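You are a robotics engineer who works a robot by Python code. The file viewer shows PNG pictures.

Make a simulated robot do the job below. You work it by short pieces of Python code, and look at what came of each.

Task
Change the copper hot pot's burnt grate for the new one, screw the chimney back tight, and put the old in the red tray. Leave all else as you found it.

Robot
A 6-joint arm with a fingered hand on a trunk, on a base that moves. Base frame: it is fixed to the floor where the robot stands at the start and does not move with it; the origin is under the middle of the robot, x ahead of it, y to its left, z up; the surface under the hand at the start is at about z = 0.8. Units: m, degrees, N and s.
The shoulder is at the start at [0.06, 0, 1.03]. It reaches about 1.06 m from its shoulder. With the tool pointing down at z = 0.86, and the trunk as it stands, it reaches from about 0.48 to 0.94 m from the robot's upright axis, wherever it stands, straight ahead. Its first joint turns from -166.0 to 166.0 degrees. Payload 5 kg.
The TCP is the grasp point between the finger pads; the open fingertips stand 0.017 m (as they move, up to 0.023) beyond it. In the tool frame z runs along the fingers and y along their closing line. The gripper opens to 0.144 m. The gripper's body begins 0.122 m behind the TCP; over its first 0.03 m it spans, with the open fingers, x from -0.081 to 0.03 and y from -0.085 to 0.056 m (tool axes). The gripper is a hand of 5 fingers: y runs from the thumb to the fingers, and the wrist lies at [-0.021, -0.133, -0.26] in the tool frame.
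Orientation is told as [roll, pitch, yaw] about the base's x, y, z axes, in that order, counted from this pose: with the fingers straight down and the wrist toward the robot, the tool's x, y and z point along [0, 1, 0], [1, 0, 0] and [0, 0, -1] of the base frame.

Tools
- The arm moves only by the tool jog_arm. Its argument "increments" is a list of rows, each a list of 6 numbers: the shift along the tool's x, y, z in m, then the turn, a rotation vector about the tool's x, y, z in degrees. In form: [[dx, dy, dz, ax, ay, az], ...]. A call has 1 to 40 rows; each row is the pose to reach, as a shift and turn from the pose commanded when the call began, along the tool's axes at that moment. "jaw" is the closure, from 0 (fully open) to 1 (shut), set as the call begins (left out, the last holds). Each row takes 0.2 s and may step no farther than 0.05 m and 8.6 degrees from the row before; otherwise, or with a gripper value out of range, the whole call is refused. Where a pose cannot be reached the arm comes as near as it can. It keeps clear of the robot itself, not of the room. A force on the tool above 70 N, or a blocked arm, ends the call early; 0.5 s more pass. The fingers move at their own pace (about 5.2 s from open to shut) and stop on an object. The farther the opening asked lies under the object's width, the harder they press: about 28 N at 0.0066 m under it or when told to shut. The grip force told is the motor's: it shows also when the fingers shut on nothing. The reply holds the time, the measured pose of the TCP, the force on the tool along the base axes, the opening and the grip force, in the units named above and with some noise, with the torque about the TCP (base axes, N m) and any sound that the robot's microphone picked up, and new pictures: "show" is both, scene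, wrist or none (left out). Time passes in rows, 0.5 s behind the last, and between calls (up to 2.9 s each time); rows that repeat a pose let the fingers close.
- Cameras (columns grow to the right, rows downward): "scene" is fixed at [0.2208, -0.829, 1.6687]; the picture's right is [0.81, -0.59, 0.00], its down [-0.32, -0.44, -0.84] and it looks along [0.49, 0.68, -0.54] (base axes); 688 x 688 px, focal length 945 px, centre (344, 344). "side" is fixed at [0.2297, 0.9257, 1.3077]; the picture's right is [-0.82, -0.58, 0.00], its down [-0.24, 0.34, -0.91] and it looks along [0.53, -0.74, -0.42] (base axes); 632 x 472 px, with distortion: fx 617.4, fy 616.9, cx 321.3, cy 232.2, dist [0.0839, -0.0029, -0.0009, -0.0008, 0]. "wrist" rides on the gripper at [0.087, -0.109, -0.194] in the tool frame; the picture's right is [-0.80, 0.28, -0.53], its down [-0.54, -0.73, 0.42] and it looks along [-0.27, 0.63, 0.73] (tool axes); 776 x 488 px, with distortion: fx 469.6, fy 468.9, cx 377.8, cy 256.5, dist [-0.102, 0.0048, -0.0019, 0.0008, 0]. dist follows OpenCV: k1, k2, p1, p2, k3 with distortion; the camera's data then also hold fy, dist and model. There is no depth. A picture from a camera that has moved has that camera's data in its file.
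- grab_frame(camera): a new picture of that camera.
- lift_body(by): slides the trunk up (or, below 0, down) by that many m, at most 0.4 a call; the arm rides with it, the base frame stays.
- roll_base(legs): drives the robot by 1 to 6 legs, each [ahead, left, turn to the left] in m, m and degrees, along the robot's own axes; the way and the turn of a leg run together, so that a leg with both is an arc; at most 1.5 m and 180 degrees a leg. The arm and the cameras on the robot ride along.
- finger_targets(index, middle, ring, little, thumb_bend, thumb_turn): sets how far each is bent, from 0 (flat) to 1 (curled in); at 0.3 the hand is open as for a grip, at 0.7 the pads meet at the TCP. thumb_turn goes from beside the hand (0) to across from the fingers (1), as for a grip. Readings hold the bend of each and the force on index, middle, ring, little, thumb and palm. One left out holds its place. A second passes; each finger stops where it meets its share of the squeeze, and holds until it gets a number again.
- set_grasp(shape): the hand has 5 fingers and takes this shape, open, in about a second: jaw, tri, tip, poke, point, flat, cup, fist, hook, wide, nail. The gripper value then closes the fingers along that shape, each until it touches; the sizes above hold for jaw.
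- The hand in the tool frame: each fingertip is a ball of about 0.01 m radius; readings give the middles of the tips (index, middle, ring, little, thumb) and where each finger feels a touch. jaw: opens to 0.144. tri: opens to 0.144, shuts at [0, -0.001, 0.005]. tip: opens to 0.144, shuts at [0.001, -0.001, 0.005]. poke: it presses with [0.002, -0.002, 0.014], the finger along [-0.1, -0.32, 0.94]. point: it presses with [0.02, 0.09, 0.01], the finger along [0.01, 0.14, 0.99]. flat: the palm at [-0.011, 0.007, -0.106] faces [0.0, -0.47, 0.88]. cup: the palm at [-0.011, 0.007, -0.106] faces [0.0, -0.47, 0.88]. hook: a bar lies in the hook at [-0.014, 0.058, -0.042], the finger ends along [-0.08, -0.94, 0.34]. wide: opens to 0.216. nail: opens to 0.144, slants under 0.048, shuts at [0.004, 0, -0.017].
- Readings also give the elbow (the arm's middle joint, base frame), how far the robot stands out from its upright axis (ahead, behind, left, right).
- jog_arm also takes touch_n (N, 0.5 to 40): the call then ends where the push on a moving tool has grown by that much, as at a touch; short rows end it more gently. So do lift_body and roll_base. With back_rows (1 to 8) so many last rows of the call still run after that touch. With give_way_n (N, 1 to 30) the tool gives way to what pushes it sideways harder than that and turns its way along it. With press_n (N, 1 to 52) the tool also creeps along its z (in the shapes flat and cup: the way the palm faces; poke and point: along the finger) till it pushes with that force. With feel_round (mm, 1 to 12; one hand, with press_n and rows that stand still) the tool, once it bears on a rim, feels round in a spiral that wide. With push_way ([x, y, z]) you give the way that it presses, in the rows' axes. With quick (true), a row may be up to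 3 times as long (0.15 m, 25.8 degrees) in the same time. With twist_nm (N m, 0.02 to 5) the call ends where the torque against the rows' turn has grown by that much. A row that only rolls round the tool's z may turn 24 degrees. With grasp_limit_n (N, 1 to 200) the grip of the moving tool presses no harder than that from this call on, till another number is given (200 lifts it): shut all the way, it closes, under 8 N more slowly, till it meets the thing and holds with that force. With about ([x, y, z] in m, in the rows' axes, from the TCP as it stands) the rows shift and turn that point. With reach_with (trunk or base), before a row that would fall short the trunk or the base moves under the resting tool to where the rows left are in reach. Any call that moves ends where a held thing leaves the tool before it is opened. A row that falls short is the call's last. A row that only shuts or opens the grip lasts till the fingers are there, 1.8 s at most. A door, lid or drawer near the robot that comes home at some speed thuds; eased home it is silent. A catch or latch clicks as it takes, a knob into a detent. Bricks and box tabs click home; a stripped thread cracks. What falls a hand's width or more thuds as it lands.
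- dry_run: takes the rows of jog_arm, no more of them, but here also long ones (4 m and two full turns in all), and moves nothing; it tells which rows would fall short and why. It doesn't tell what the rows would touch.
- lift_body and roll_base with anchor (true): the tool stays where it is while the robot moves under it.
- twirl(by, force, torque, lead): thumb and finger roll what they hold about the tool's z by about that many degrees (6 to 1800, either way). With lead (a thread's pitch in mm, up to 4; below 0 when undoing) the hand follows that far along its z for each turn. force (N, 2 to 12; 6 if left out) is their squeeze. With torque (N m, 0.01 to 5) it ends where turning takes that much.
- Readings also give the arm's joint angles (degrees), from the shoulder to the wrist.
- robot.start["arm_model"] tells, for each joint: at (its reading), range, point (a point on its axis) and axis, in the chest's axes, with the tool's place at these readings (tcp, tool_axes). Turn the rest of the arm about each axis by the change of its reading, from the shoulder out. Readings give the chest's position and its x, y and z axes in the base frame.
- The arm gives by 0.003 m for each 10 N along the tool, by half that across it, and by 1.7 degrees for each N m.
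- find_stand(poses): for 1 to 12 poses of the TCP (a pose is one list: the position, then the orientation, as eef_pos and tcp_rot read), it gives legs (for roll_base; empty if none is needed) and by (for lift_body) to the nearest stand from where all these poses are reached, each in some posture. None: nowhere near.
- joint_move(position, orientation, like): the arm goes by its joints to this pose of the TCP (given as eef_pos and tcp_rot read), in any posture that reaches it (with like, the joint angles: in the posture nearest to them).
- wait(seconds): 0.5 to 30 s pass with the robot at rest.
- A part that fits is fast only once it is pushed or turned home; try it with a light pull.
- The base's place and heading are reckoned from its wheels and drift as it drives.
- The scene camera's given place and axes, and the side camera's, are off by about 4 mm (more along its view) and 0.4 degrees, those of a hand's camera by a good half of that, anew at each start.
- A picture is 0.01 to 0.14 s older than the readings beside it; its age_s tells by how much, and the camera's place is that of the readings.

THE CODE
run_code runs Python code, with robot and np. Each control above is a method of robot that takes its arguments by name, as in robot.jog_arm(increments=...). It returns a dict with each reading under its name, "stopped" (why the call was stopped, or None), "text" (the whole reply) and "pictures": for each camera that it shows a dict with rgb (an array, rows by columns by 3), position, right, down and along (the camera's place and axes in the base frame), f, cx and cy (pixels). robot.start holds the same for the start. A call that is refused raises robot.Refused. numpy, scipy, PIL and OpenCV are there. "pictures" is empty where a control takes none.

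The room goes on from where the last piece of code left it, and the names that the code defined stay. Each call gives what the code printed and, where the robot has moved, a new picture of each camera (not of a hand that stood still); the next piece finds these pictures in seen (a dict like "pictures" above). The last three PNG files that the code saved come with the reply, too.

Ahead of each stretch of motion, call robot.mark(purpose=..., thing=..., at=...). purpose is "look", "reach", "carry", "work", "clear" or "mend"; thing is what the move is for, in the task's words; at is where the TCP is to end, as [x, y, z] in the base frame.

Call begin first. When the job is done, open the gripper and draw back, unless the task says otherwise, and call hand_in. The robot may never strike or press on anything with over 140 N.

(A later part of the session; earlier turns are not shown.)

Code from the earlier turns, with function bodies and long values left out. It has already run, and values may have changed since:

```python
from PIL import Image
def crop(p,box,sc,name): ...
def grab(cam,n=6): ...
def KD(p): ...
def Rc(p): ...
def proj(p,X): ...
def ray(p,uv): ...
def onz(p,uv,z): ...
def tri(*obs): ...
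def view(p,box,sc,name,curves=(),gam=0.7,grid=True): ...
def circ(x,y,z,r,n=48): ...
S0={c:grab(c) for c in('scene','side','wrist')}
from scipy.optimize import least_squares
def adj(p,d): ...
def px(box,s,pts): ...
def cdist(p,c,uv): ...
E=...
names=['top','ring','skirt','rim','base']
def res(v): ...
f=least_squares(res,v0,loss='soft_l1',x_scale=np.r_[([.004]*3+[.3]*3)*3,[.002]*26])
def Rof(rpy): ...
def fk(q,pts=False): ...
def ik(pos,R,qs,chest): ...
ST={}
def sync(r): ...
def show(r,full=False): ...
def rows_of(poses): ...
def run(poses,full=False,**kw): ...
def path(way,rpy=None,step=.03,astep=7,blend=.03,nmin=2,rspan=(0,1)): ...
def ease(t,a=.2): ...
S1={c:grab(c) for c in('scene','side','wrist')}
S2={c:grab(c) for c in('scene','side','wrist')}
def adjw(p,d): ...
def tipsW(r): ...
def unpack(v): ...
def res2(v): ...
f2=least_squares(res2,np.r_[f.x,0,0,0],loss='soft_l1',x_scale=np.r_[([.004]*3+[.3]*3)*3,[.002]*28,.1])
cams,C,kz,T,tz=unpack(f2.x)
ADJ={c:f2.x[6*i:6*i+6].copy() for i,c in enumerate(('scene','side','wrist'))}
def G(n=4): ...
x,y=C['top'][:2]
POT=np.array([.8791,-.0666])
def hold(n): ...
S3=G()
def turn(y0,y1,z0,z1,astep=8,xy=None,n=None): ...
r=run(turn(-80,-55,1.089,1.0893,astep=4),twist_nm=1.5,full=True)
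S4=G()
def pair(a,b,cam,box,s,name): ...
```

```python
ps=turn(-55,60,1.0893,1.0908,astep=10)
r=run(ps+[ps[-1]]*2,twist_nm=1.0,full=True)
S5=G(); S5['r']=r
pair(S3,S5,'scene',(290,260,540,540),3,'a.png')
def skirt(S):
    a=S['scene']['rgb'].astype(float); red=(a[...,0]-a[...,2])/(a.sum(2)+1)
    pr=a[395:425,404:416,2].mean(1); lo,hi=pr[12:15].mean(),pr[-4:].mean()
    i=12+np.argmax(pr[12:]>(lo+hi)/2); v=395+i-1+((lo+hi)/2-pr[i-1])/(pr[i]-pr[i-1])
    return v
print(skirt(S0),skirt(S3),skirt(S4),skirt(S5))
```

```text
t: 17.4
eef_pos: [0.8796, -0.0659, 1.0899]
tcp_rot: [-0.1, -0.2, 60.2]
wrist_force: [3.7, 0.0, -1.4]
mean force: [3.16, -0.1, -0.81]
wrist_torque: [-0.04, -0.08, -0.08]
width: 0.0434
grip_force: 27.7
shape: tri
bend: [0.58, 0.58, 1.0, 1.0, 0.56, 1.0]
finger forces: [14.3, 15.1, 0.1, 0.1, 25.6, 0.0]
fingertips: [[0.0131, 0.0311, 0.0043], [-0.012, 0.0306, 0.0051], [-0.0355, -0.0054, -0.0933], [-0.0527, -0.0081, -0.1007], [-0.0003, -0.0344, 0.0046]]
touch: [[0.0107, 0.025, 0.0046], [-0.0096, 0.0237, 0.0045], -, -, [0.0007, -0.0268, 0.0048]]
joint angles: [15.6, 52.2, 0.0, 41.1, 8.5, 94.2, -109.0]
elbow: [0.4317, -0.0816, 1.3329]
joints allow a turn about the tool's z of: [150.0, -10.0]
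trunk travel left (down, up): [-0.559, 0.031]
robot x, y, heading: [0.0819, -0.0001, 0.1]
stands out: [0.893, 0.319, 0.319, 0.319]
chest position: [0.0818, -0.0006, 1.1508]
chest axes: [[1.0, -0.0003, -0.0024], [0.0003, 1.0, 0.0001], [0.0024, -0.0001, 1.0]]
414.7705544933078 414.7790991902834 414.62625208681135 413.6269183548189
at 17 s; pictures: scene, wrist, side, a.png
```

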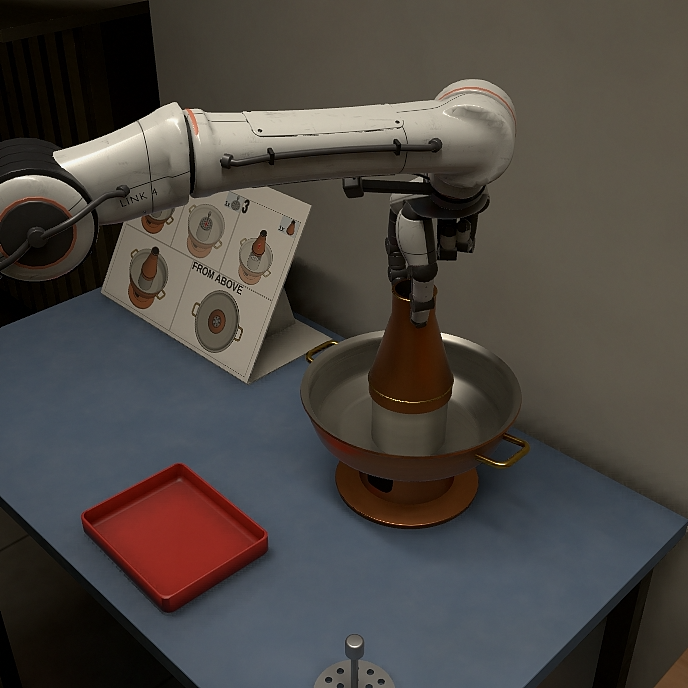

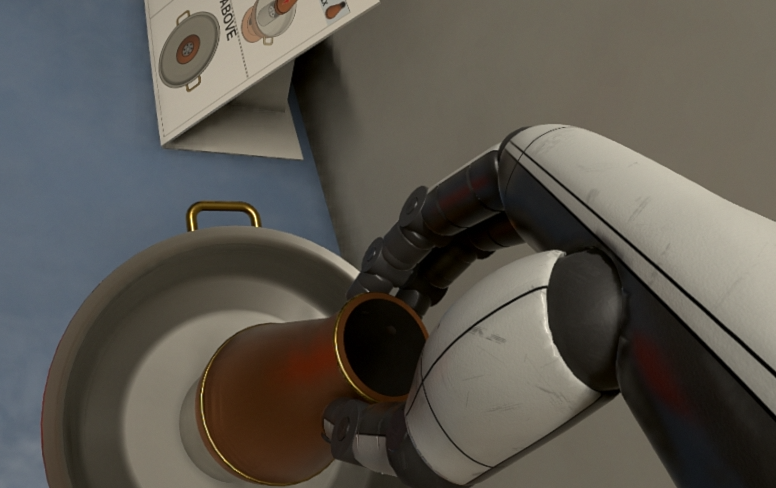

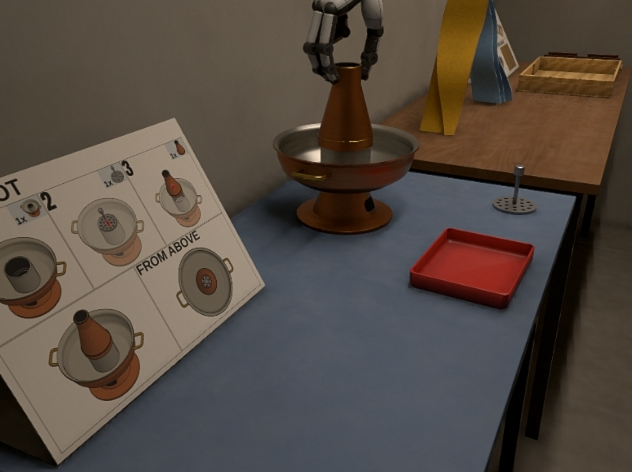

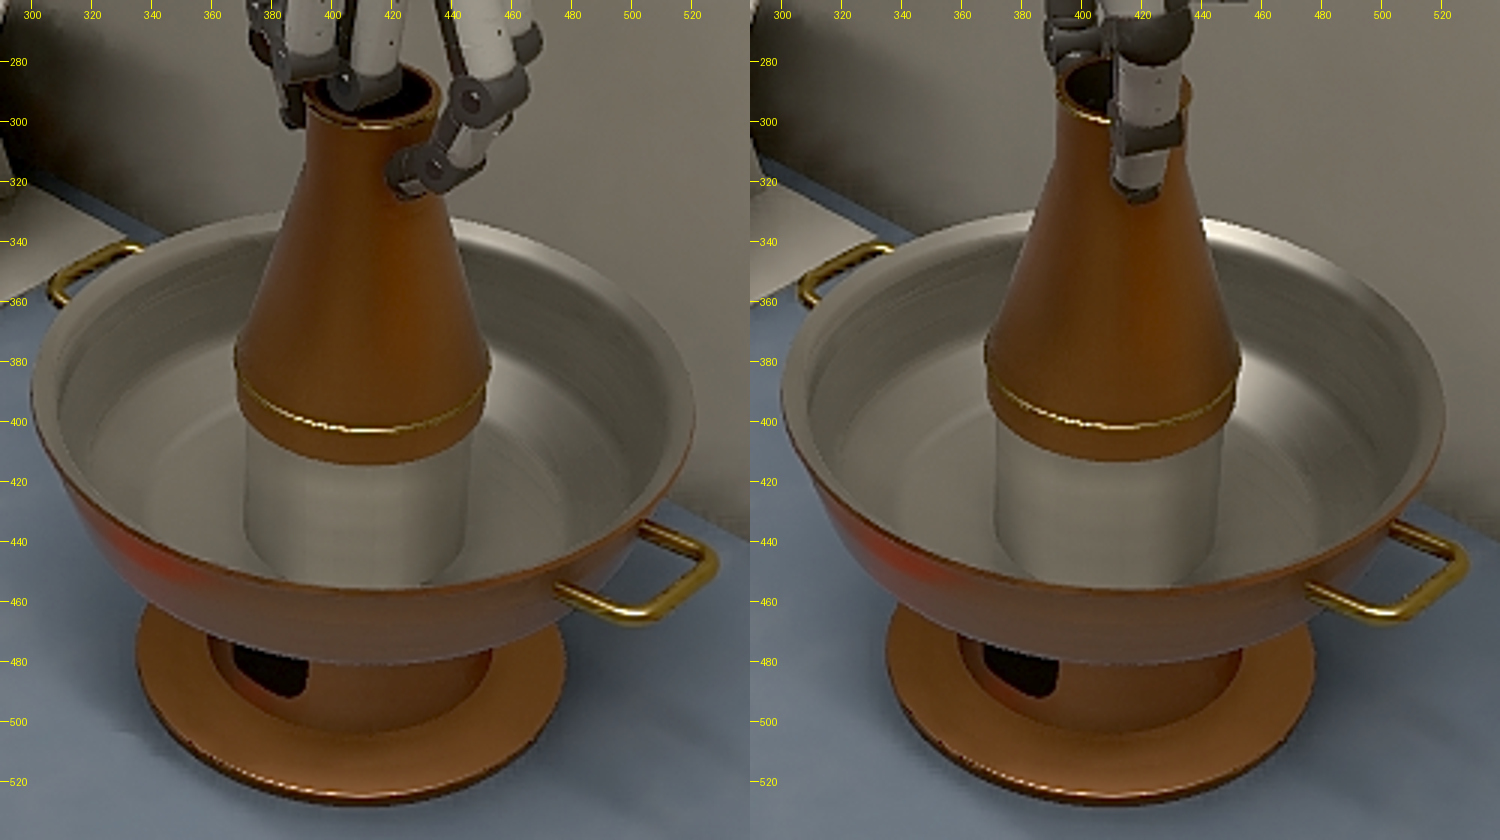

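```python
e=np.r_[POT-0.0544*np.array([.654,.757]),.952]; k=(proj(cams['scene'],e)-proj(cams['scene'],e+[0,0,.001]))[0,1]; print('px/mm',k)
POT=np.array([.8795,-.0666])
robot.mark(purpose='work',thing='chimney',at=[*POT,1.094])
r=run(hold(1),jaw=.52)
r=run(turn(60,-80,1.0908,1.0908,astep=15))
r=run(hold(1),jaw=1)
ps=turn(-80,60,1.0908,1.0942,astep=11)
r=run(ps+[ps[-1]]*2,twist_nm=1.0,full=True)
S6=G(); S6['r']=r; print('rise mm',(skirt(S0)-skirt(S5))/k,(skirt(S0)-skirt(S6))/k)
pair(S3,S6,'scene',(290,260,540,540),3,'a.png')
```

```text
px/mm 0.63653671629163
{'stopped': None, 't': 19.7, 'eef_pos': [0.8792, -0.0657, 1.0901], 'tcp_rot': [0.2, 0.0, 60.2], 'wrist_force': [0.0, 0.7, 0.5], 'wrist_torque': [-0.01, -0.01, 0.0], 'width': 0.0691, 'grip_force': 0.1, 'finger forces': [0.0, 0.0, 0.0, 0.0, 0.0, 0.0]}
{"joints allow a turn about the tool's z of": [150.0, -10.0], 'mean force': [0.83, 0.09, -0.78]}
{'stopped': None, 't': 22.7, 'eef_pos': [0.8797, -0.0654, 1.0905], 'tcp_rot': [0.0, 0.2, -80.1], 'wrist_force': [-0.1, 0.6, 0.6], 'wrist_torque': [-0.02, -0.02, -0.01], 'width': 0.0691, 'grip_force': 0.0, 'finger forces': [0.0, 0.0, 0.0, 0.0, 0.1, 0.0]}
{"joints allow a turn about the tool's z of": [10.0, -140.0]}
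{'stopped': None, 't': 25.1, 'eef_pos': [0.8796, -0.0657, 1.0903], 'tcp_rot': [-0.1, 0.1, -80.0], 'wrist_force': [0.8, -0.8, -0.3], 'wrist_torque': [-0.11, 0.01, 0.02], 'width': 0.0421, 'grip_force': 27.6, 'finger forces': [12.3, 14.4, 0.0, 0.0, 25.9, 0.1]}
{"joints allow a turn about the tool's z of": [10.0, -140.0], 'mean force': [0.33, -0.74, 0.19], 'touch': [[0.0092, 0.0249, 0.0061], [-0.009, 0.0243, 0.0056], None, None, [0.0008, -0.0265, 0.0046]]}
t: 28.8
eef_pos: [0.8806, -0.0656, 1.0917]
tcp_rot: [0.0, -0.1, 60.0]
wrist_force: [0.9, 1.8, -4.7]
mean force: [0.4, 2.51, -4.9]
wrist_torque: [0.04, -0.07, 0.0]
width: 0.0415
grip_force: 27.6
shape: tri
bend: [0.58, 0.59, 1.0, 1.0, 0.57, 1.0]
finger forces: [13.4, 16.4, 0.0, 0.0, 26.1, 0.0]
fingertips: [[0.0123, 0.0311, 0.0058], [-0.0134, 0.03, 0.0064], [-0.035, -0.0055, -0.093], [-0.052, -0.0074, -0.1], [-0.0001, -0.0337, 0.0037]]
touch: [[0.0091, 0.0259, 0.0066], [-0.0095, 0.0244, 0.0067], -, -, [0.0013, -0.0258, 0.0044]]
joint angles: [15.5, 52.1, 0.0, 41.0, 8.2, 94.3, -108.6]
elbow: [0.4315, -0.0805, 1.3403]
joints allow a turn about the tool's z of: [150.0, 0.0]
trunk travel left (down, up): [-0.559, 0.031]
robot x, y, heading: [0.0818, -0.0001, 0.1]
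stands out: [0.893, 0.319, 0.319, 0.319]
chest position: [0.082, -0.0, 1.1497]
chest axes: [[1.0, -0.0002, -0.0022], [0.0002, 1.0, -0.0001], [0.0022, 0.0001, 1.0]]
rise mm 1.7966538444971423 3.4751552748712684
at 29 s; pictures: scene, wrist, side, a.png
```

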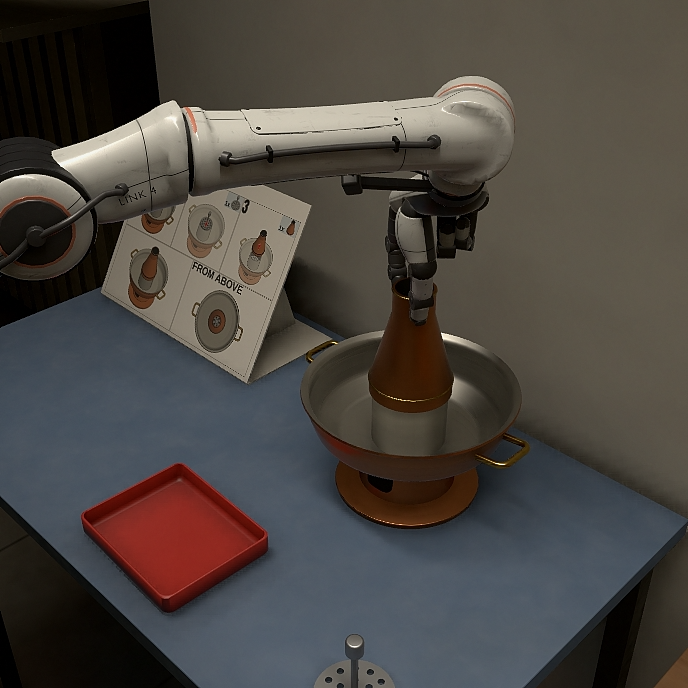

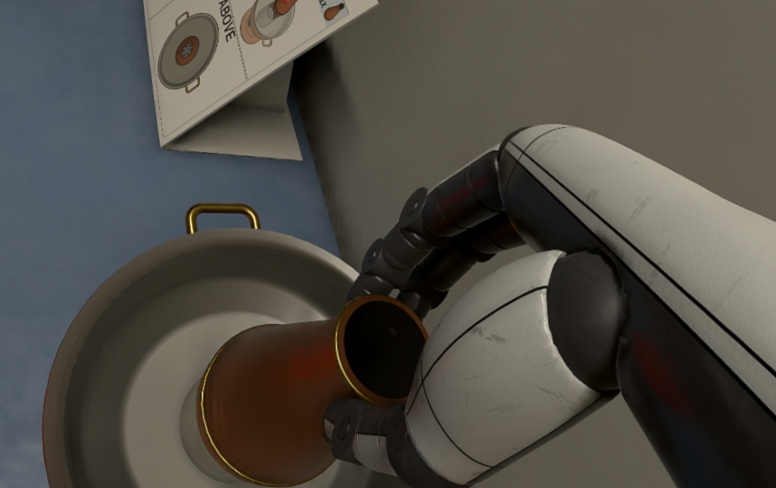

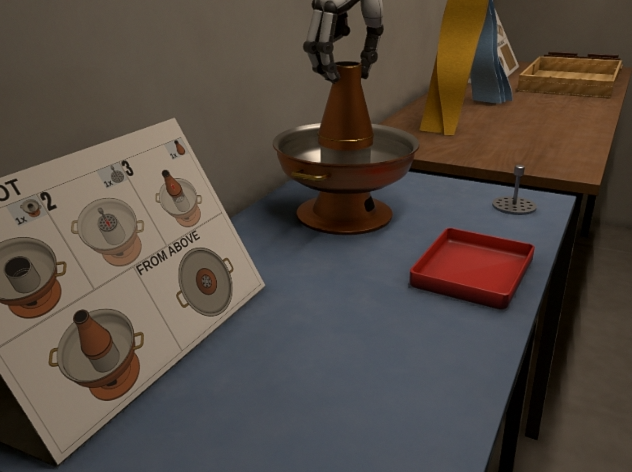

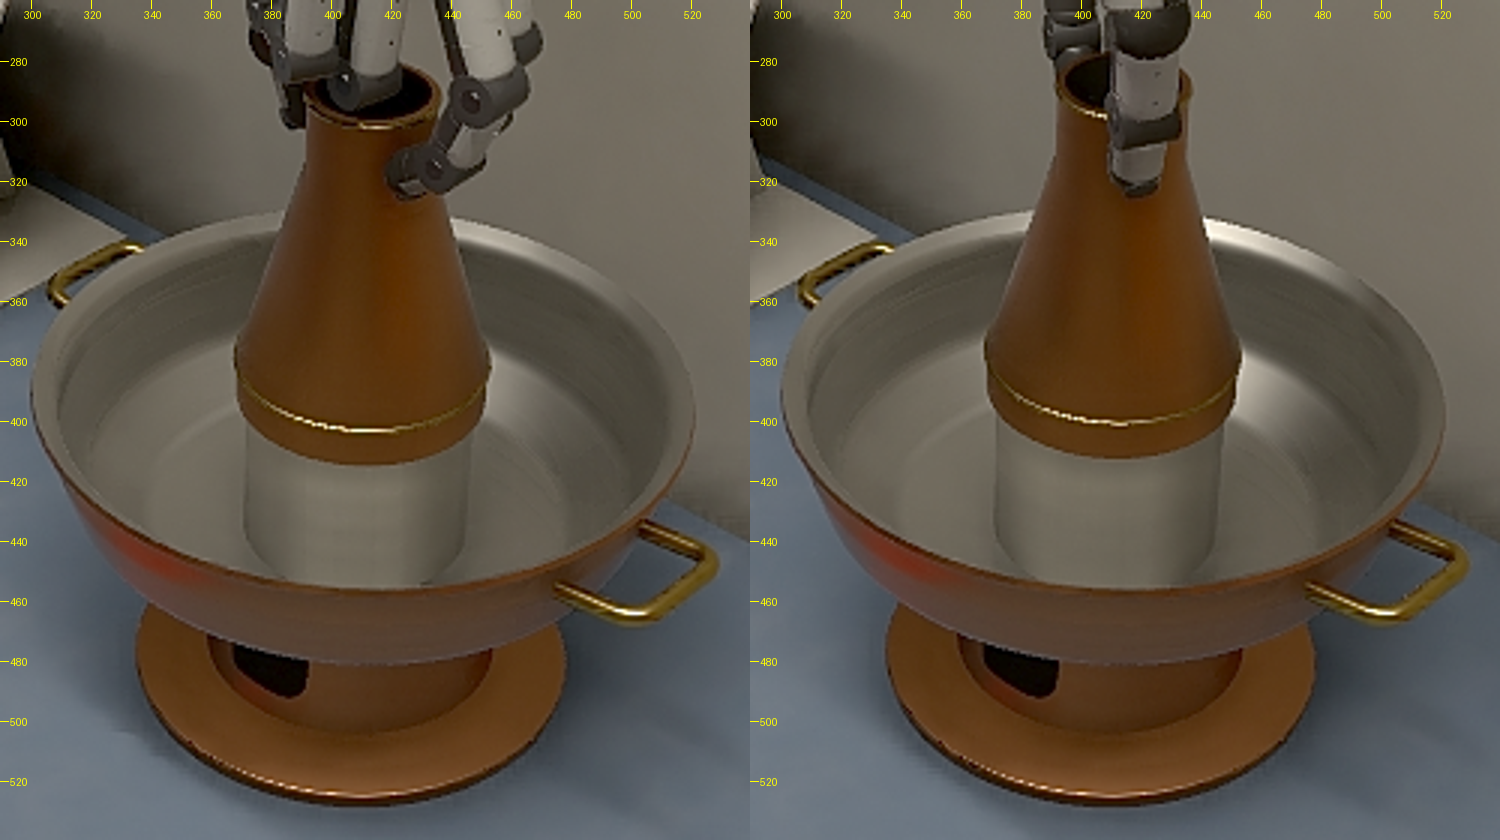

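```python
def unstroke(z,pull=.0022):
    r=run(hold(1),jaw=.52)
    r=run(turn(60,-80,ST['p'][2],z,astep=15))
    r=run(hold(1),jaw=1)
    ps=turn(-80,60,z,z+.00175+pull,astep=11)
    r=run(ps+[ps[-1]]*2,twist_nm=1.0,full=True)
    S=G(); S['r']=r; print('rise mm',(skirt(S0)-skirt(S))/k); return S
def skirt(S):
    a=S['scene']['rgb'].astype(float)
    pr=a[385:425,404:416,2].mean(1); hi=pr[-4:].mean(); 
    i=len(pr)-1
    while pr[i]>hi*.55:i-=1
    lo=pr[i-4:i-1].mean(); hi=pr[i+3:i+6].mean() if i+6<=len(pr) else hi
    w=(hi-pr[i-1:i+3])/(hi-lo); return 385+i-1.5+w.sum()
print([(skirt(S0)-skirt(S))/k for S in(S4,S5,S6)])
robot.mark(purpose='work',thing='chimney',at=[*POT,1.096])
S7=unstroke(1.0925)
pair(S3,S7,'scene',(290,260,540,540),3,'a.png')
```

```text
[np.float64(0.2361328501146154), np.float64(1.8161831914593316), np.float64(3.5984058847802536)]
{'stopped': None, 't': 31.9, 'eef_pos': [0.8793, -0.0641, 1.0904], 'tcp_rot': [0.1, 0.0, 60.0], 'wrist_force': [0.0, 0.6, -0.5], 'wrist_torque': [-0.04, -0.02, 0.02], 'width': 0.0695, 'grip_force': 0.0, 'finger forces': [0.0, 0.1, 0.0, 0.0, 0.0, 0.0]}
{"joints allow a turn about the tool's z of": [150.0, -10.0], 'mean force': [0.14, 0.28, 0.09]}
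{'stopped': None, 't': 35.5, 'eef_pos': [0.88, -0.0651, 1.0925], 'tcp_rot': [0.1, 0.0, -80.0], 'wrist_force': [0.3, -0.6, -0.2], 'wrist_torque': [-0.01, -0.07, -0.01], 'width': 0.0696, 'grip_force': 0.1, 'finger forces': [0.0, 0.0, 0.0, 0.1, 0.0, 0.0]}
{"joints allow a turn about the tool's z of": [10.0, -140.0]}
{'stopped': None, 't': 37.2, 'eef_pos': [0.8799, -0.065, 1.0921], 'tcp_rot': [0.1, 0.0, -80.1], 'wrist_force': [-1.0, 0.0, -0.2], 'wrist_torque': [0.02, 0.02, -0.05], 'width': 0.0433, 'grip_force': 27.7, 'finger forces': [13.5, 13.2, 0.0, 0.0, 26.2, 0.1]}
{"joints allow a turn about the tool's z of": [10.0, -140.0], 'mean force': [-0.04, -0.06, 0.16], 'touch': [[0.0101, 0.0234, 0.0059], [-0.01, 0.0246, 0.0044], None, None, [0.0001, -0.027, 0.0036]]}
t: 41.0
eef_pos: [0.8797, -0.0658, 1.0942]
tcp_rot: [-0.1, 0.0, 59.9]
wrist_force: [1.2, 1.7, -1.4]
mean force: [1.48, 2.63, -1.9]
wrist_torque: [-0.01, 0.0, -0.07]
width: 0.042
grip_force: 27.6
shape: tri
bend: [0.58, 0.58, 1.0, 1.0, 0.57, 1.0]
finger forces: [14.3, 13.6, 0.0, 0.0, 24.7, 0.0]
fingertips: [[0.0127, 0.0297, 0.0061], [-0.0121, 0.0326, 0.0048], [-0.0365, -0.0066, -0.0927], [-0.0524, -0.0073, -0.0999], [0.001, -0.0343, 0.0041]]
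touch: [[0.0099, 0.0249, 0.0058], [-0.0098, 0.0246, 0.0053], -, -, [-0.0001, -0.0258, 0.0039]]
joint angles: [15.5, 52.1, 0.0, 40.8, 8.1, 94.4, -108.5]
elbow: [0.4305, -0.0815, 1.3368]
joints allow a turn about the tool's z of: [150.0, 0.0]
trunk travel left (down, up): [-0.56, 0.03]
robot x, y, heading: [0.0818, -0.0001, 0.1]
stands out: [0.893, 0.319, 0.319, 0.319]
chest position: [0.0826, 0.0001, 1.15]
chest axes: [[1.0, -0.0002, -0.0023], [0.0002, 1.0, -0.0001], [0.0023, 0.0001, 1.0]]
rise mm 5.572523323247439
at 41 s; pictures: scene, wrist, side, a.png
```

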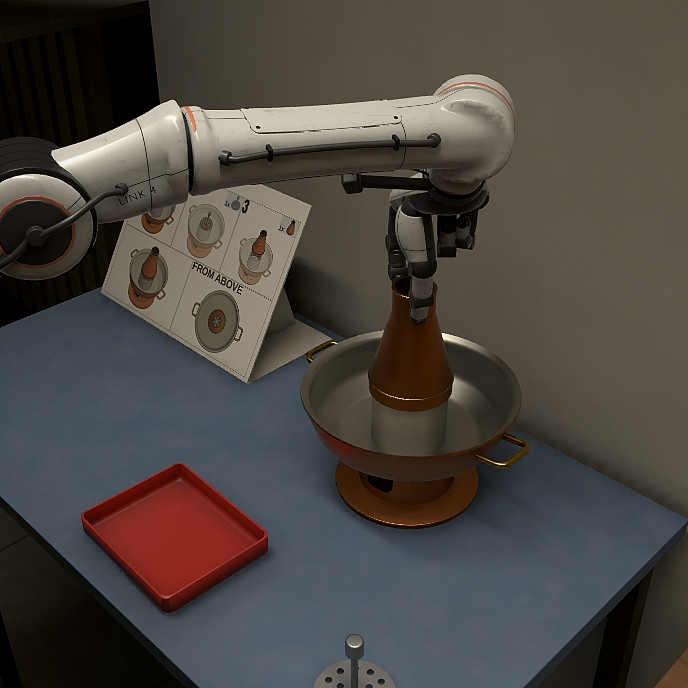

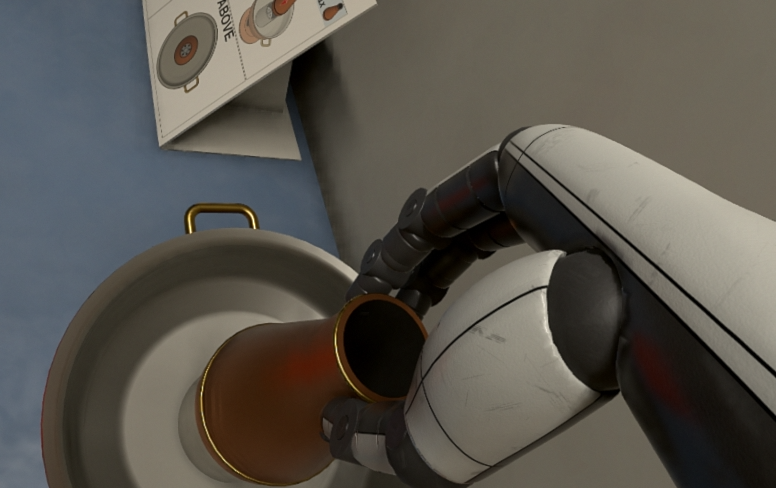

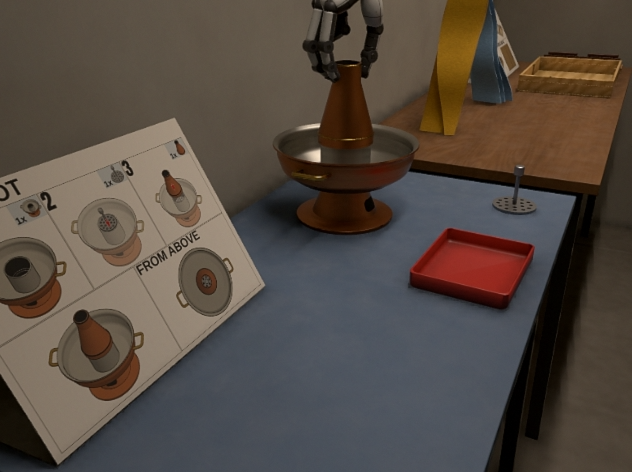

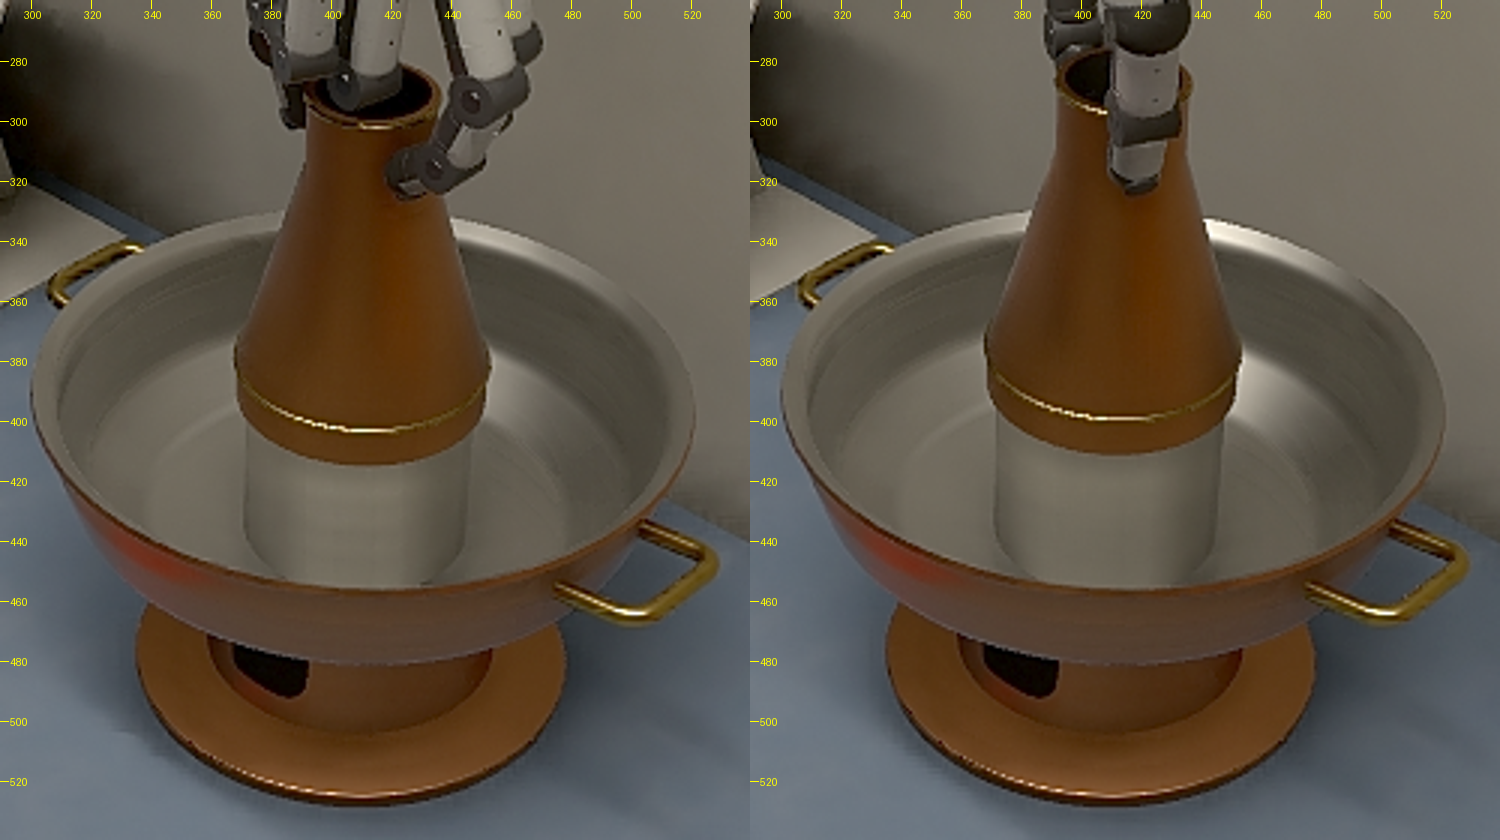

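```python
robot.mark(purpose='work',thing='chimney',at=[*POT,1.104])
z=ST['p'][2]
r=run([(np.r_[POT,z+.0012*i],ST['R']) for i in range(1,8)],touch_n=5,full=True)
S8=G(); S8['r']=r; print('rise mm',(skirt(S0)-skirt(S8))/k)
```

```text
t: 42.2
eef_pos: [0.8798, -0.0658, 1.0941]
tcp_rot: [0.0, 0.0, 59.9]
wrist_force: [-0.2, 1.3, -1.5]
wrist_torque: [-0.04, 0.0, -0.04]
width: 0.042
grip_force: 28.3
shape: tri
bend: [0.58, 0.58, 1.0, 1.0, 0.57, 1.0]
finger forces: [14.2, 13.1, 0.0, 0.0, 25.5, 0.0]
fingertips: [[0.0127, 0.0297, 0.0061], [-0.012, 0.0308, 0.0056], [-0.0365, -0.0066, -0.0927], [-0.0524, -0.0073, -0.0999], [0.001, -0.0343, 0.0041]]
touch: [[0.0111, 0.0232, 0.0049], [-0.0098, 0.0255, 0.006], -, -, [-0.0002, -0.0262, 0.0046]]
joint angles: [15.5, 52.3, 0.0, 40.4, 8.0, 94.5, -108.4]
elbow: [0.4313, -0.0824, 1.3363]
joints allow a turn about the tool's z of: [150.0, 0.0]
trunk travel left (down, up): [-0.559, 0.031]
robot x, y, heading: [0.0818, -0.0001, 0.1]
stands out: [0.893, 0.319, 0.319, 0.319]
chest position: [0.0822, 0.0, 1.15]
chest axes: [[1.0, -0.0003, -0.0019], [0.0003, 1.0, -0.0001], [0.0019, 0.0001, 1.0]]
stopped in row 3: the force on the tool changed by as much as was asked; the commanded pose now lies on the row's line, as far along as the tool got
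rise mm 5.574053603058208
at 42 s; pictures: scene, wrist, side
```

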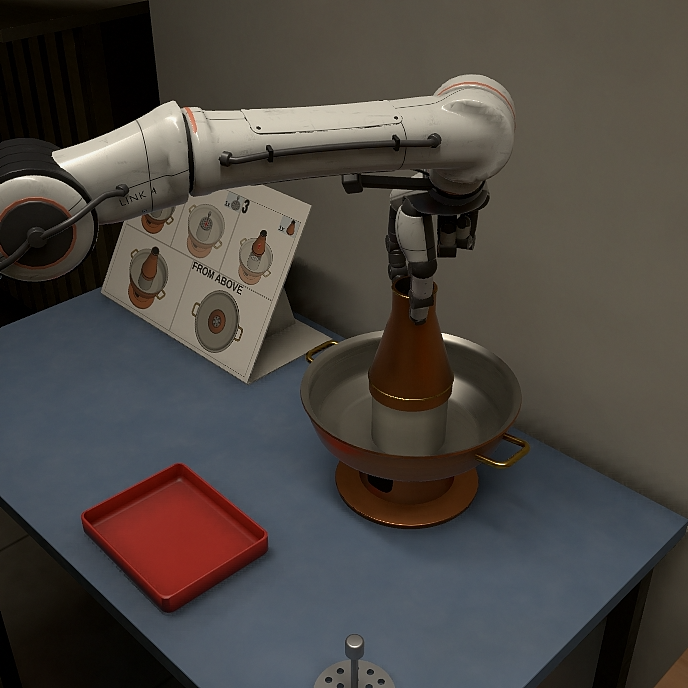

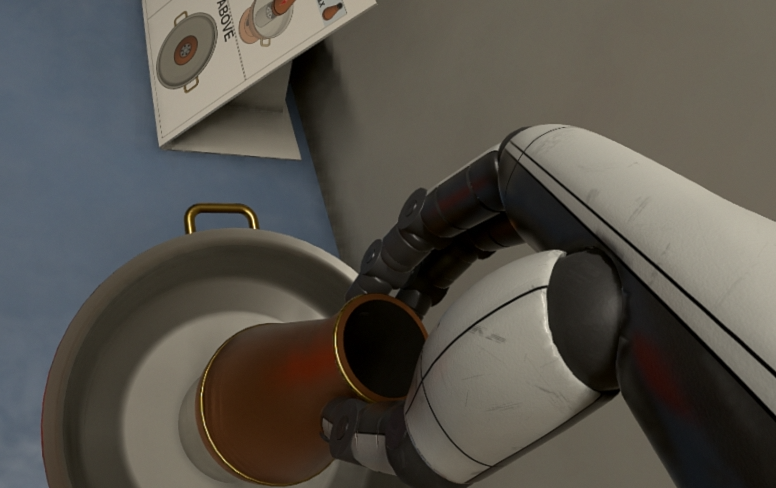

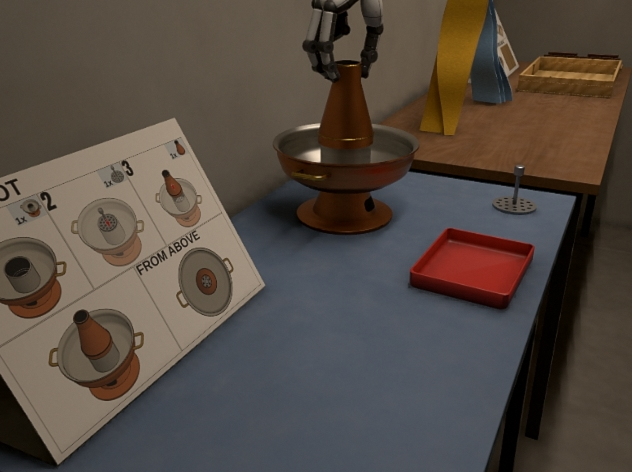

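```python
ST['p']=np.r_[POT,1.0962]; ST['R']=Rof([0,0,60])
robot.mark(purpose='work',thing='chimney',at=[*POT,1.098])
S9=unstroke(1.0943,pull=.0038)
```

```text
{'stopped': None, 't': 44.5, 'eef_pos': [0.8793, -0.0647, 1.0931], 'tcp_rot': [0.0, 0.0, 59.9], 'wrist_force': [0.2, 0.0, 0.4], 'wrist_torque': [0.03, 0.0, 0.01], 'width': 0.0684, 'grip_force': 0.0, 'finger forces': [0.1, 0.0, 0.1, 0.0, 0.1, 0.0]}
{"joints allow a turn about the tool's z of": [150.0, 0.0], 'mean force': [-0.13, 0.5, -0.18]}
{'stopped': None, 't': 48.1, 'eef_pos': [0.8803, -0.0659, 1.0928], 'tcp_rot': [-0.1, 0.2, -79.7], 'wrist_force': [-0.5, 0.2, -0.2], 'wrist_torque': [0.0, 0.02, 0.01], 'width': 0.0685, 'grip_force': 0.0, 'finger forces': [0.0, 0.1, 0.0, 0.0, 0.0, 0.0]}
{"joints allow a turn about the tool's z of": [10.0, -140.0]}
{'stopped': None, 't': 50.0, 'eef_pos': [0.8803, -0.0662, 1.0926], 'tcp_rot': [-0.1, 0.2, -79.7], 'wrist_force': [0.0, -1.2, 0.4], 'wrist_torque': [0.0, 0.02, 0.04], 'width': 0.0413, 'grip_force': 28.2, 'finger forces': [16.0, 11.6, 0.0, 0.1, 25.8, 0.0]}
{"joints allow a turn about the tool's z of": [10.0, -140.0], 'mean force': [0.03, -0.62, 0.2], 'touch': [[0.011, 0.023, 0.0053], [-0.0101, 0.0234, 0.0053], None, None, [0.0019, -0.028, 0.0037]]}
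t: 54.1
eef_pos: [0.8793, -0.0655, 1.0966]
tcp_rot: [0.3, 0.2, 60.2]
wrist_force: [-0.3, 0.3, -2.3]
mean force: [-0.21, -0.23, -2.84]
wrist_torque: [-0.01, 0.01, 0.0]
width: 0.0406
grip_force: 27.9
shape: tri
bend: [0.58, 0.59, 1.0, 1.0, 0.57, 1.0]
finger forces: [16.0, 11.7, 0.0, 0.1, 26.8, 0.0]
fingertips: [[0.013, 0.0298, 0.0065], [-0.0124, 0.0298, 0.0054], [-0.0353, -0.0078, -0.0925], [-0.0527, -0.0077, -0.1003], [0.0012, -0.0358, 0.0038]]
touch: [[0.0115, 0.023, 0.0061], [-0.0095, 0.0231, 0.0056], -, -, [0.0021, -0.0284, 0.0041]]
joint angles: [15.6, 52.8, 0.0, 39.0, 7.2, 96.0, -108.7]
elbow: [0.4336, -0.0826, 1.33]
joints allow a turn about the tool's z of: [150.0, 0.0]
trunk travel left (down, up): [-0.559, 0.031]
robot x, y, heading: [0.0819, -0.0001, 0.1]
stands out: [0.893, 0.319, 0.319, 0.319]
chest position: [0.0824, -0.0002, 1.15]
chest axes: [[1.0, -0.0002, -0.002], [0.0002, 1.0, 0.0001], [0.002, -0.0001, 1.0]]
rise mm 8.760713455702861
at 54 s; pictures: scene, wrist, side
```

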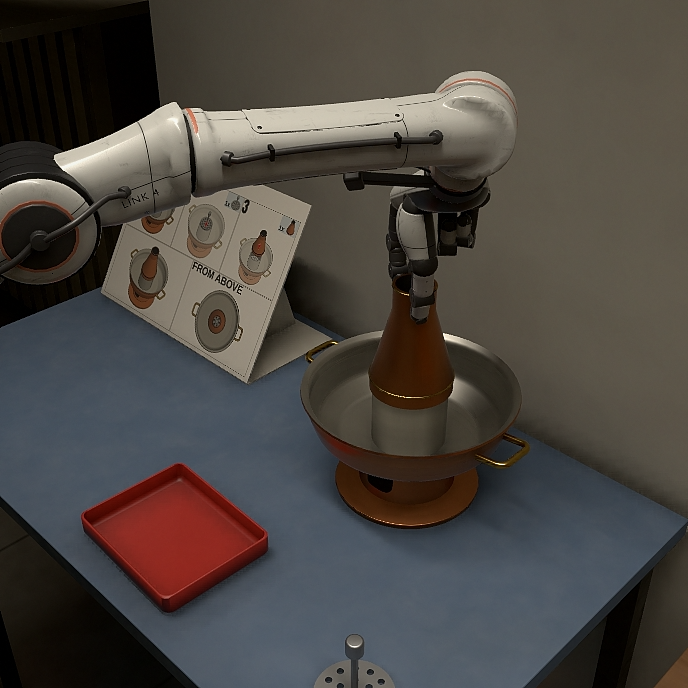

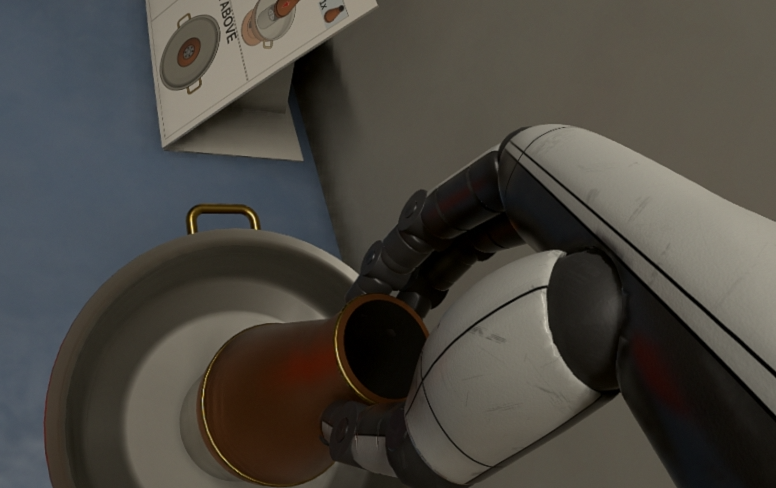

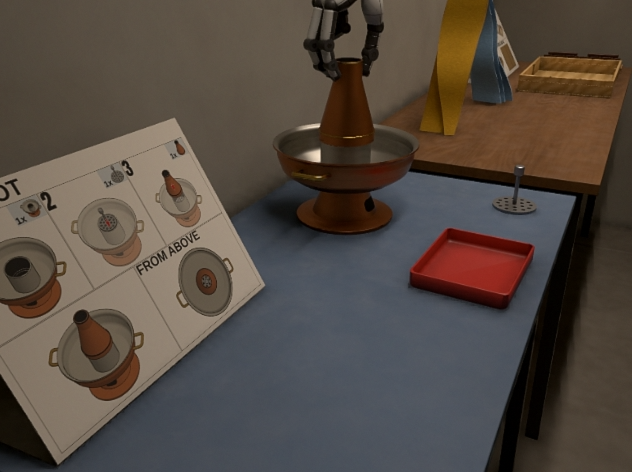

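```python
PARK=np.array([.73,.15])
robot.mark(purpose='carry',thing='chimney',at=[*PARK,.94])
z=ST['p'][2]
r=run([(np.r_[POT,z+.004*i],ST['R']) for i in range(1,5)],touch_n=6)
if not r['stopped']:
    r=run(path([[*POT,1.195]],[0,0,30],step=.018,astep=8,rspan=(.1,1)),full=True)
S10=G(); S10['r']=r
view(S10['scene'],(300,200,530,470),4,'a.png'); view(S10['side'],(290,40,410,180),7,'b.png')
```

```text
{'stopped': None, 't': 56.0, 'eef_pos': [0.8789, -0.0651, 1.1141], 'tcp_rot': [0.3, 0.2, 60.2], 'wrist_force': [-0.2, 0.5, -3.0], 'wrist_torque': [-0.02, 0.0, -0.03], 'width': 0.0406, 'grip_force': 28.1, 'finger forces': [15.9, 11.8, 0.0, 0.0, 26.9, 0.1]}
{"joints allow a turn about the tool's z of": [150.0, 0.0], 'touch': [[0.0119, 0.0232, 0.0064], [-0.0099, 0.023, 0.0052], None, None, [0.0009, -0.0279, 0.004]]}
t: 57.7
eef_pos: [0.8803, -0.0647, 1.1918]
tcp_rot: [0.1, -0.2, 29.9]
wrist_force: [0.2, 0.9, -3.2]
wrist_torque: [-0.01, -0.02, -0.02]
width: 0.0407
grip_force: 28.0
shape: tri
bend: [0.58, 0.59, 1.0, 1.0, 0.57, 1.0]
finger forces: [15.7, 11.2, 0.1, 0.1, 26.5, 0.0]
fingertips: [[0.013, 0.0298, 0.0065], [-0.0129, 0.0305, 0.005], [-0.0361, -0.0067, -0.0924], [-0.0527, -0.0077, -0.1003], [0.0002, -0.0362, 0.0039]]
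touch: [[0.011, 0.0229, 0.0063], [-0.0108, 0.0228, 0.0048], -, -, [0.0013, -0.0282, 0.0039]]
joint angles: [13.4, 36.0, 0.0, 53.8, 6.5, 75.4, -70.9]
elbow: [0.3739, -0.0524, 1.4132]
joints allow a turn about the tool's z of: [110.0, -20.0]
trunk travel left (down, up): [-0.559, 0.031]
robot x, y, heading: [0.0819, -0.0001, 0.1]
stands out: [0.885, 0.319, 0.319, 0.319]
chest position: [0.0821, 0.0, 1.1499]
chest axes: [[1.0, -0.0002, -0.0018], [0.0002, 1.0, -0.0001], [0.0018, 0.0001, 1.0]]
at 58 s; pictures: scene, wrist, side, a.png, b.png
```

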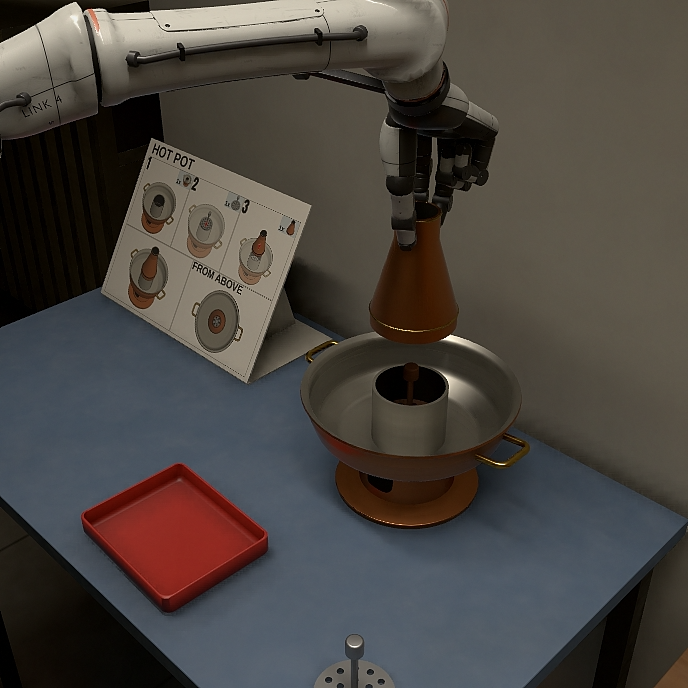

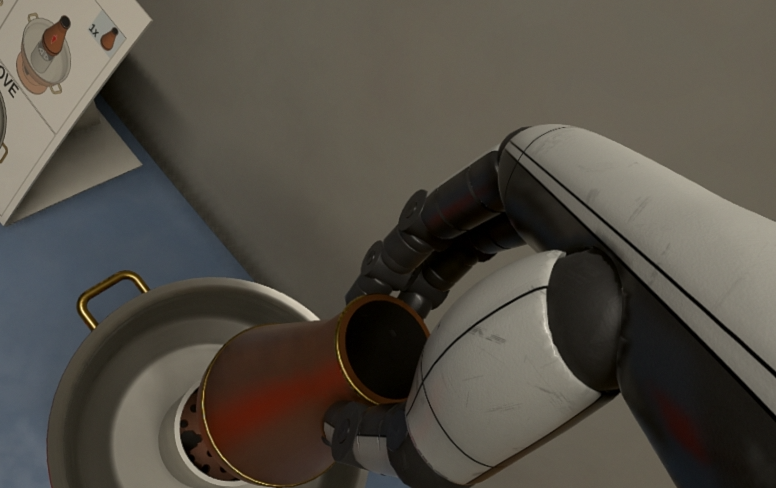

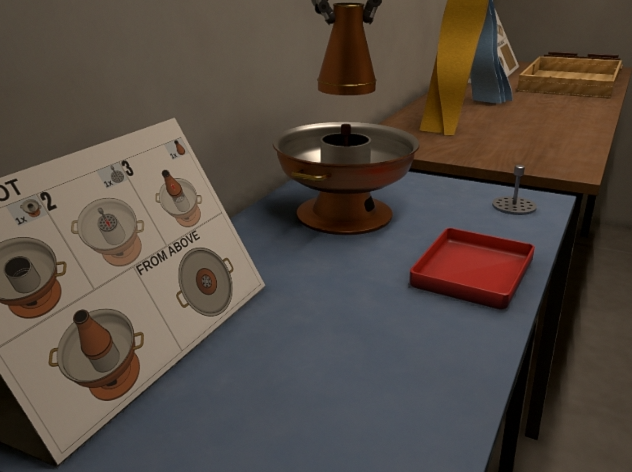

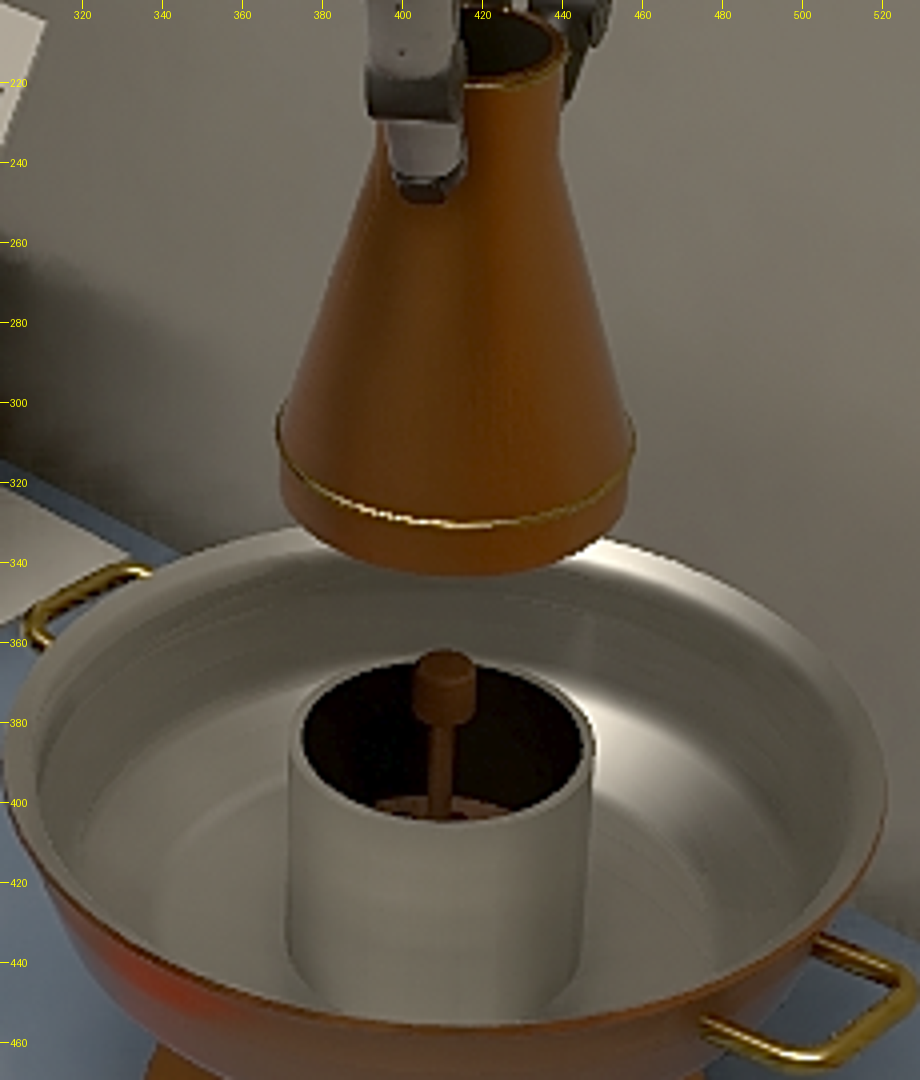

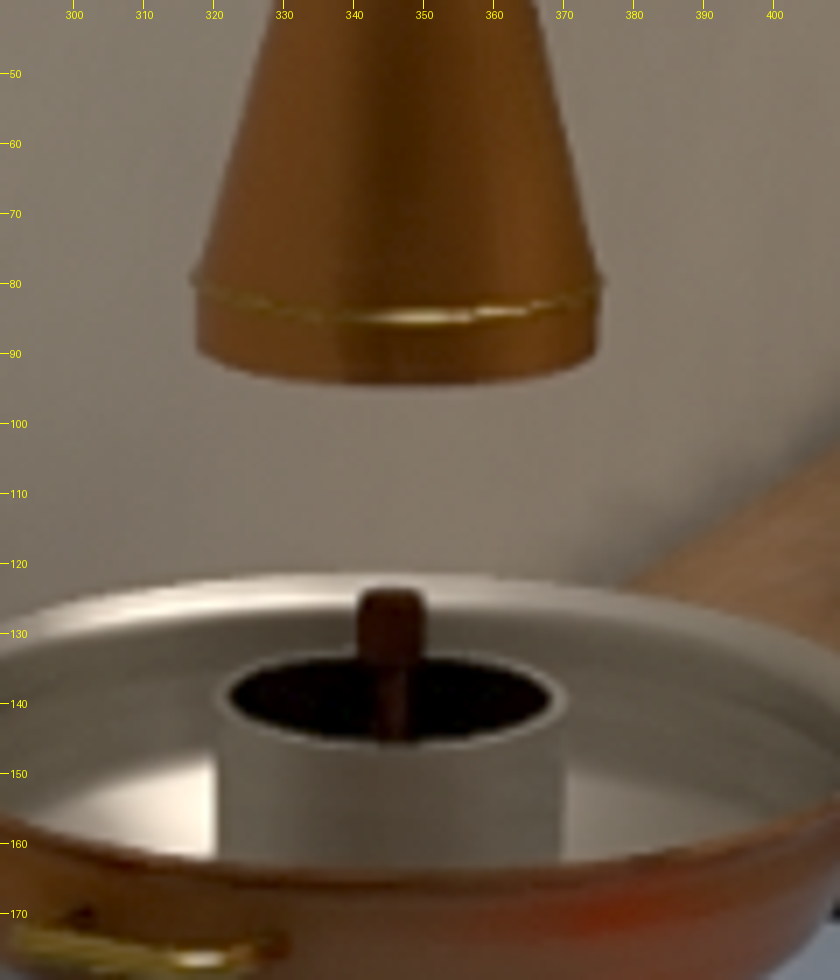

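```python
def fitc(obs,c0,fix={}):
    idx=[i for i in range(4) if i not in fix]
    def mk(v):
        c=np.array(c0,float);c[idx]=v
        for i in fix:c[i]=fix[i]
        return c
    s=least_squares(lambda v:np.concatenate([cdist(p,mk(v),uv) for p,uv in obs]),np.array(c0,float)[idx],x_scale=.001,diff_step=1e-5)
    return mk(s.x),np.sqrt(np.mean(s.fun**2))
TUBEO=[(S10['scene'],px((300,200),4,[(288,738),(595,745),(440,833)])),(S10['side'],px((290,40),7,[(216,697),(568,699),(392,748)]))]
TUBEI=[(S10['scene'],px((300,200),4,[(301,736),(583,744),(440,821),(400,664),(490,668)])),(S10['side'],px((290,40),7,[(229,696),(552,699),(392,741),(345,658),(440,659)]))]
print('tube in',fitc(TUBEI,[*POT,.965,.046]));print('tube out',fitc(TUBEO,[*POT,.965,.05]))
print('old knob',tri((S10['scene'],(410.7,365.8)),(S10['side'],(345.5,124.6))))
print('skirt',fitc([(S10['scene'],px((300,200),4,[(280,488),(628,497),(455,575),(340,550),(560,556)])),(S10['side'],px((290,40),7,[(196,346),(599,346),(398,386)]))],[*POT,1.056,.054]))
r=run(path([[*PARK,1.155],[*PARK,1.068]],[0,0,15],step=.035,blend=.05))
p=ST['p'].copy()
r=robot.lift_body(by=-.11); show(r); ST['p']=p-[0,0,.11]
```

```text
tube in (array([ 0.8789, -0.0669,  0.9608,  0.0454]), np.float64(0.34352376754643504))
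tube out (array([ 0.8783, -0.0674,  0.9607,  0.0498]), np.float64(0.3065401099732395))
old knob (array([ 0.8789, -0.0669,  0.9901]), [array([ 0. , -0.3]), array([0.1, 0.1])])
skirt (array([ 0.8789, -0.067 ,  1.0596,  0.0545]), np.float64(0.2889132335530311))
{'stopped': None, 't': 61.2, 'eef_pos': [0.7298, 0.1512, 1.0671], 'tcp_rot': [-0.2, 0.2, 15.0], 'wrist_force': [0.3, 0.1, -2.7], 'wrist_torque': [-0.01, 0.03, 0.0], 'width': 0.0408, 'grip_force': 28.0, 'finger forces': [16.7, 11.7, 0.0, 0.0, 27.9, 0.1]}
{"joints allow a turn about the tool's z of": [0.0, 0.0], 'touch': [[0.0112, 0.0242, 0.0063], [-0.0113, 0.0231, 0.0049], None, None, [0.001, -0.028, 0.0041]]}
{'stopped': None, 't': 63.1, 'eef_pos': [0.73, 0.1499, 0.9575], 'tcp_rot': [-0.2, 0.2, 15.0], 'wrist_force': [-0.1, -0.3, -2.6], 'wrist_torque': [-0.02, 0.03, 0.03], 'width': 0.0406, 'grip_force': 28.0, 'finger forces': [16.8, 11.4, 0.0, 0.0, 27.4, 0.0]}
{'touch': [[0.0109, 0.0225, 0.0063], [-0.0095, 0.0227, 0.0051], None, None, [0.0033, -0.028, 0.0053]]}
at 63 s; pictures: scene, wrist, side
```

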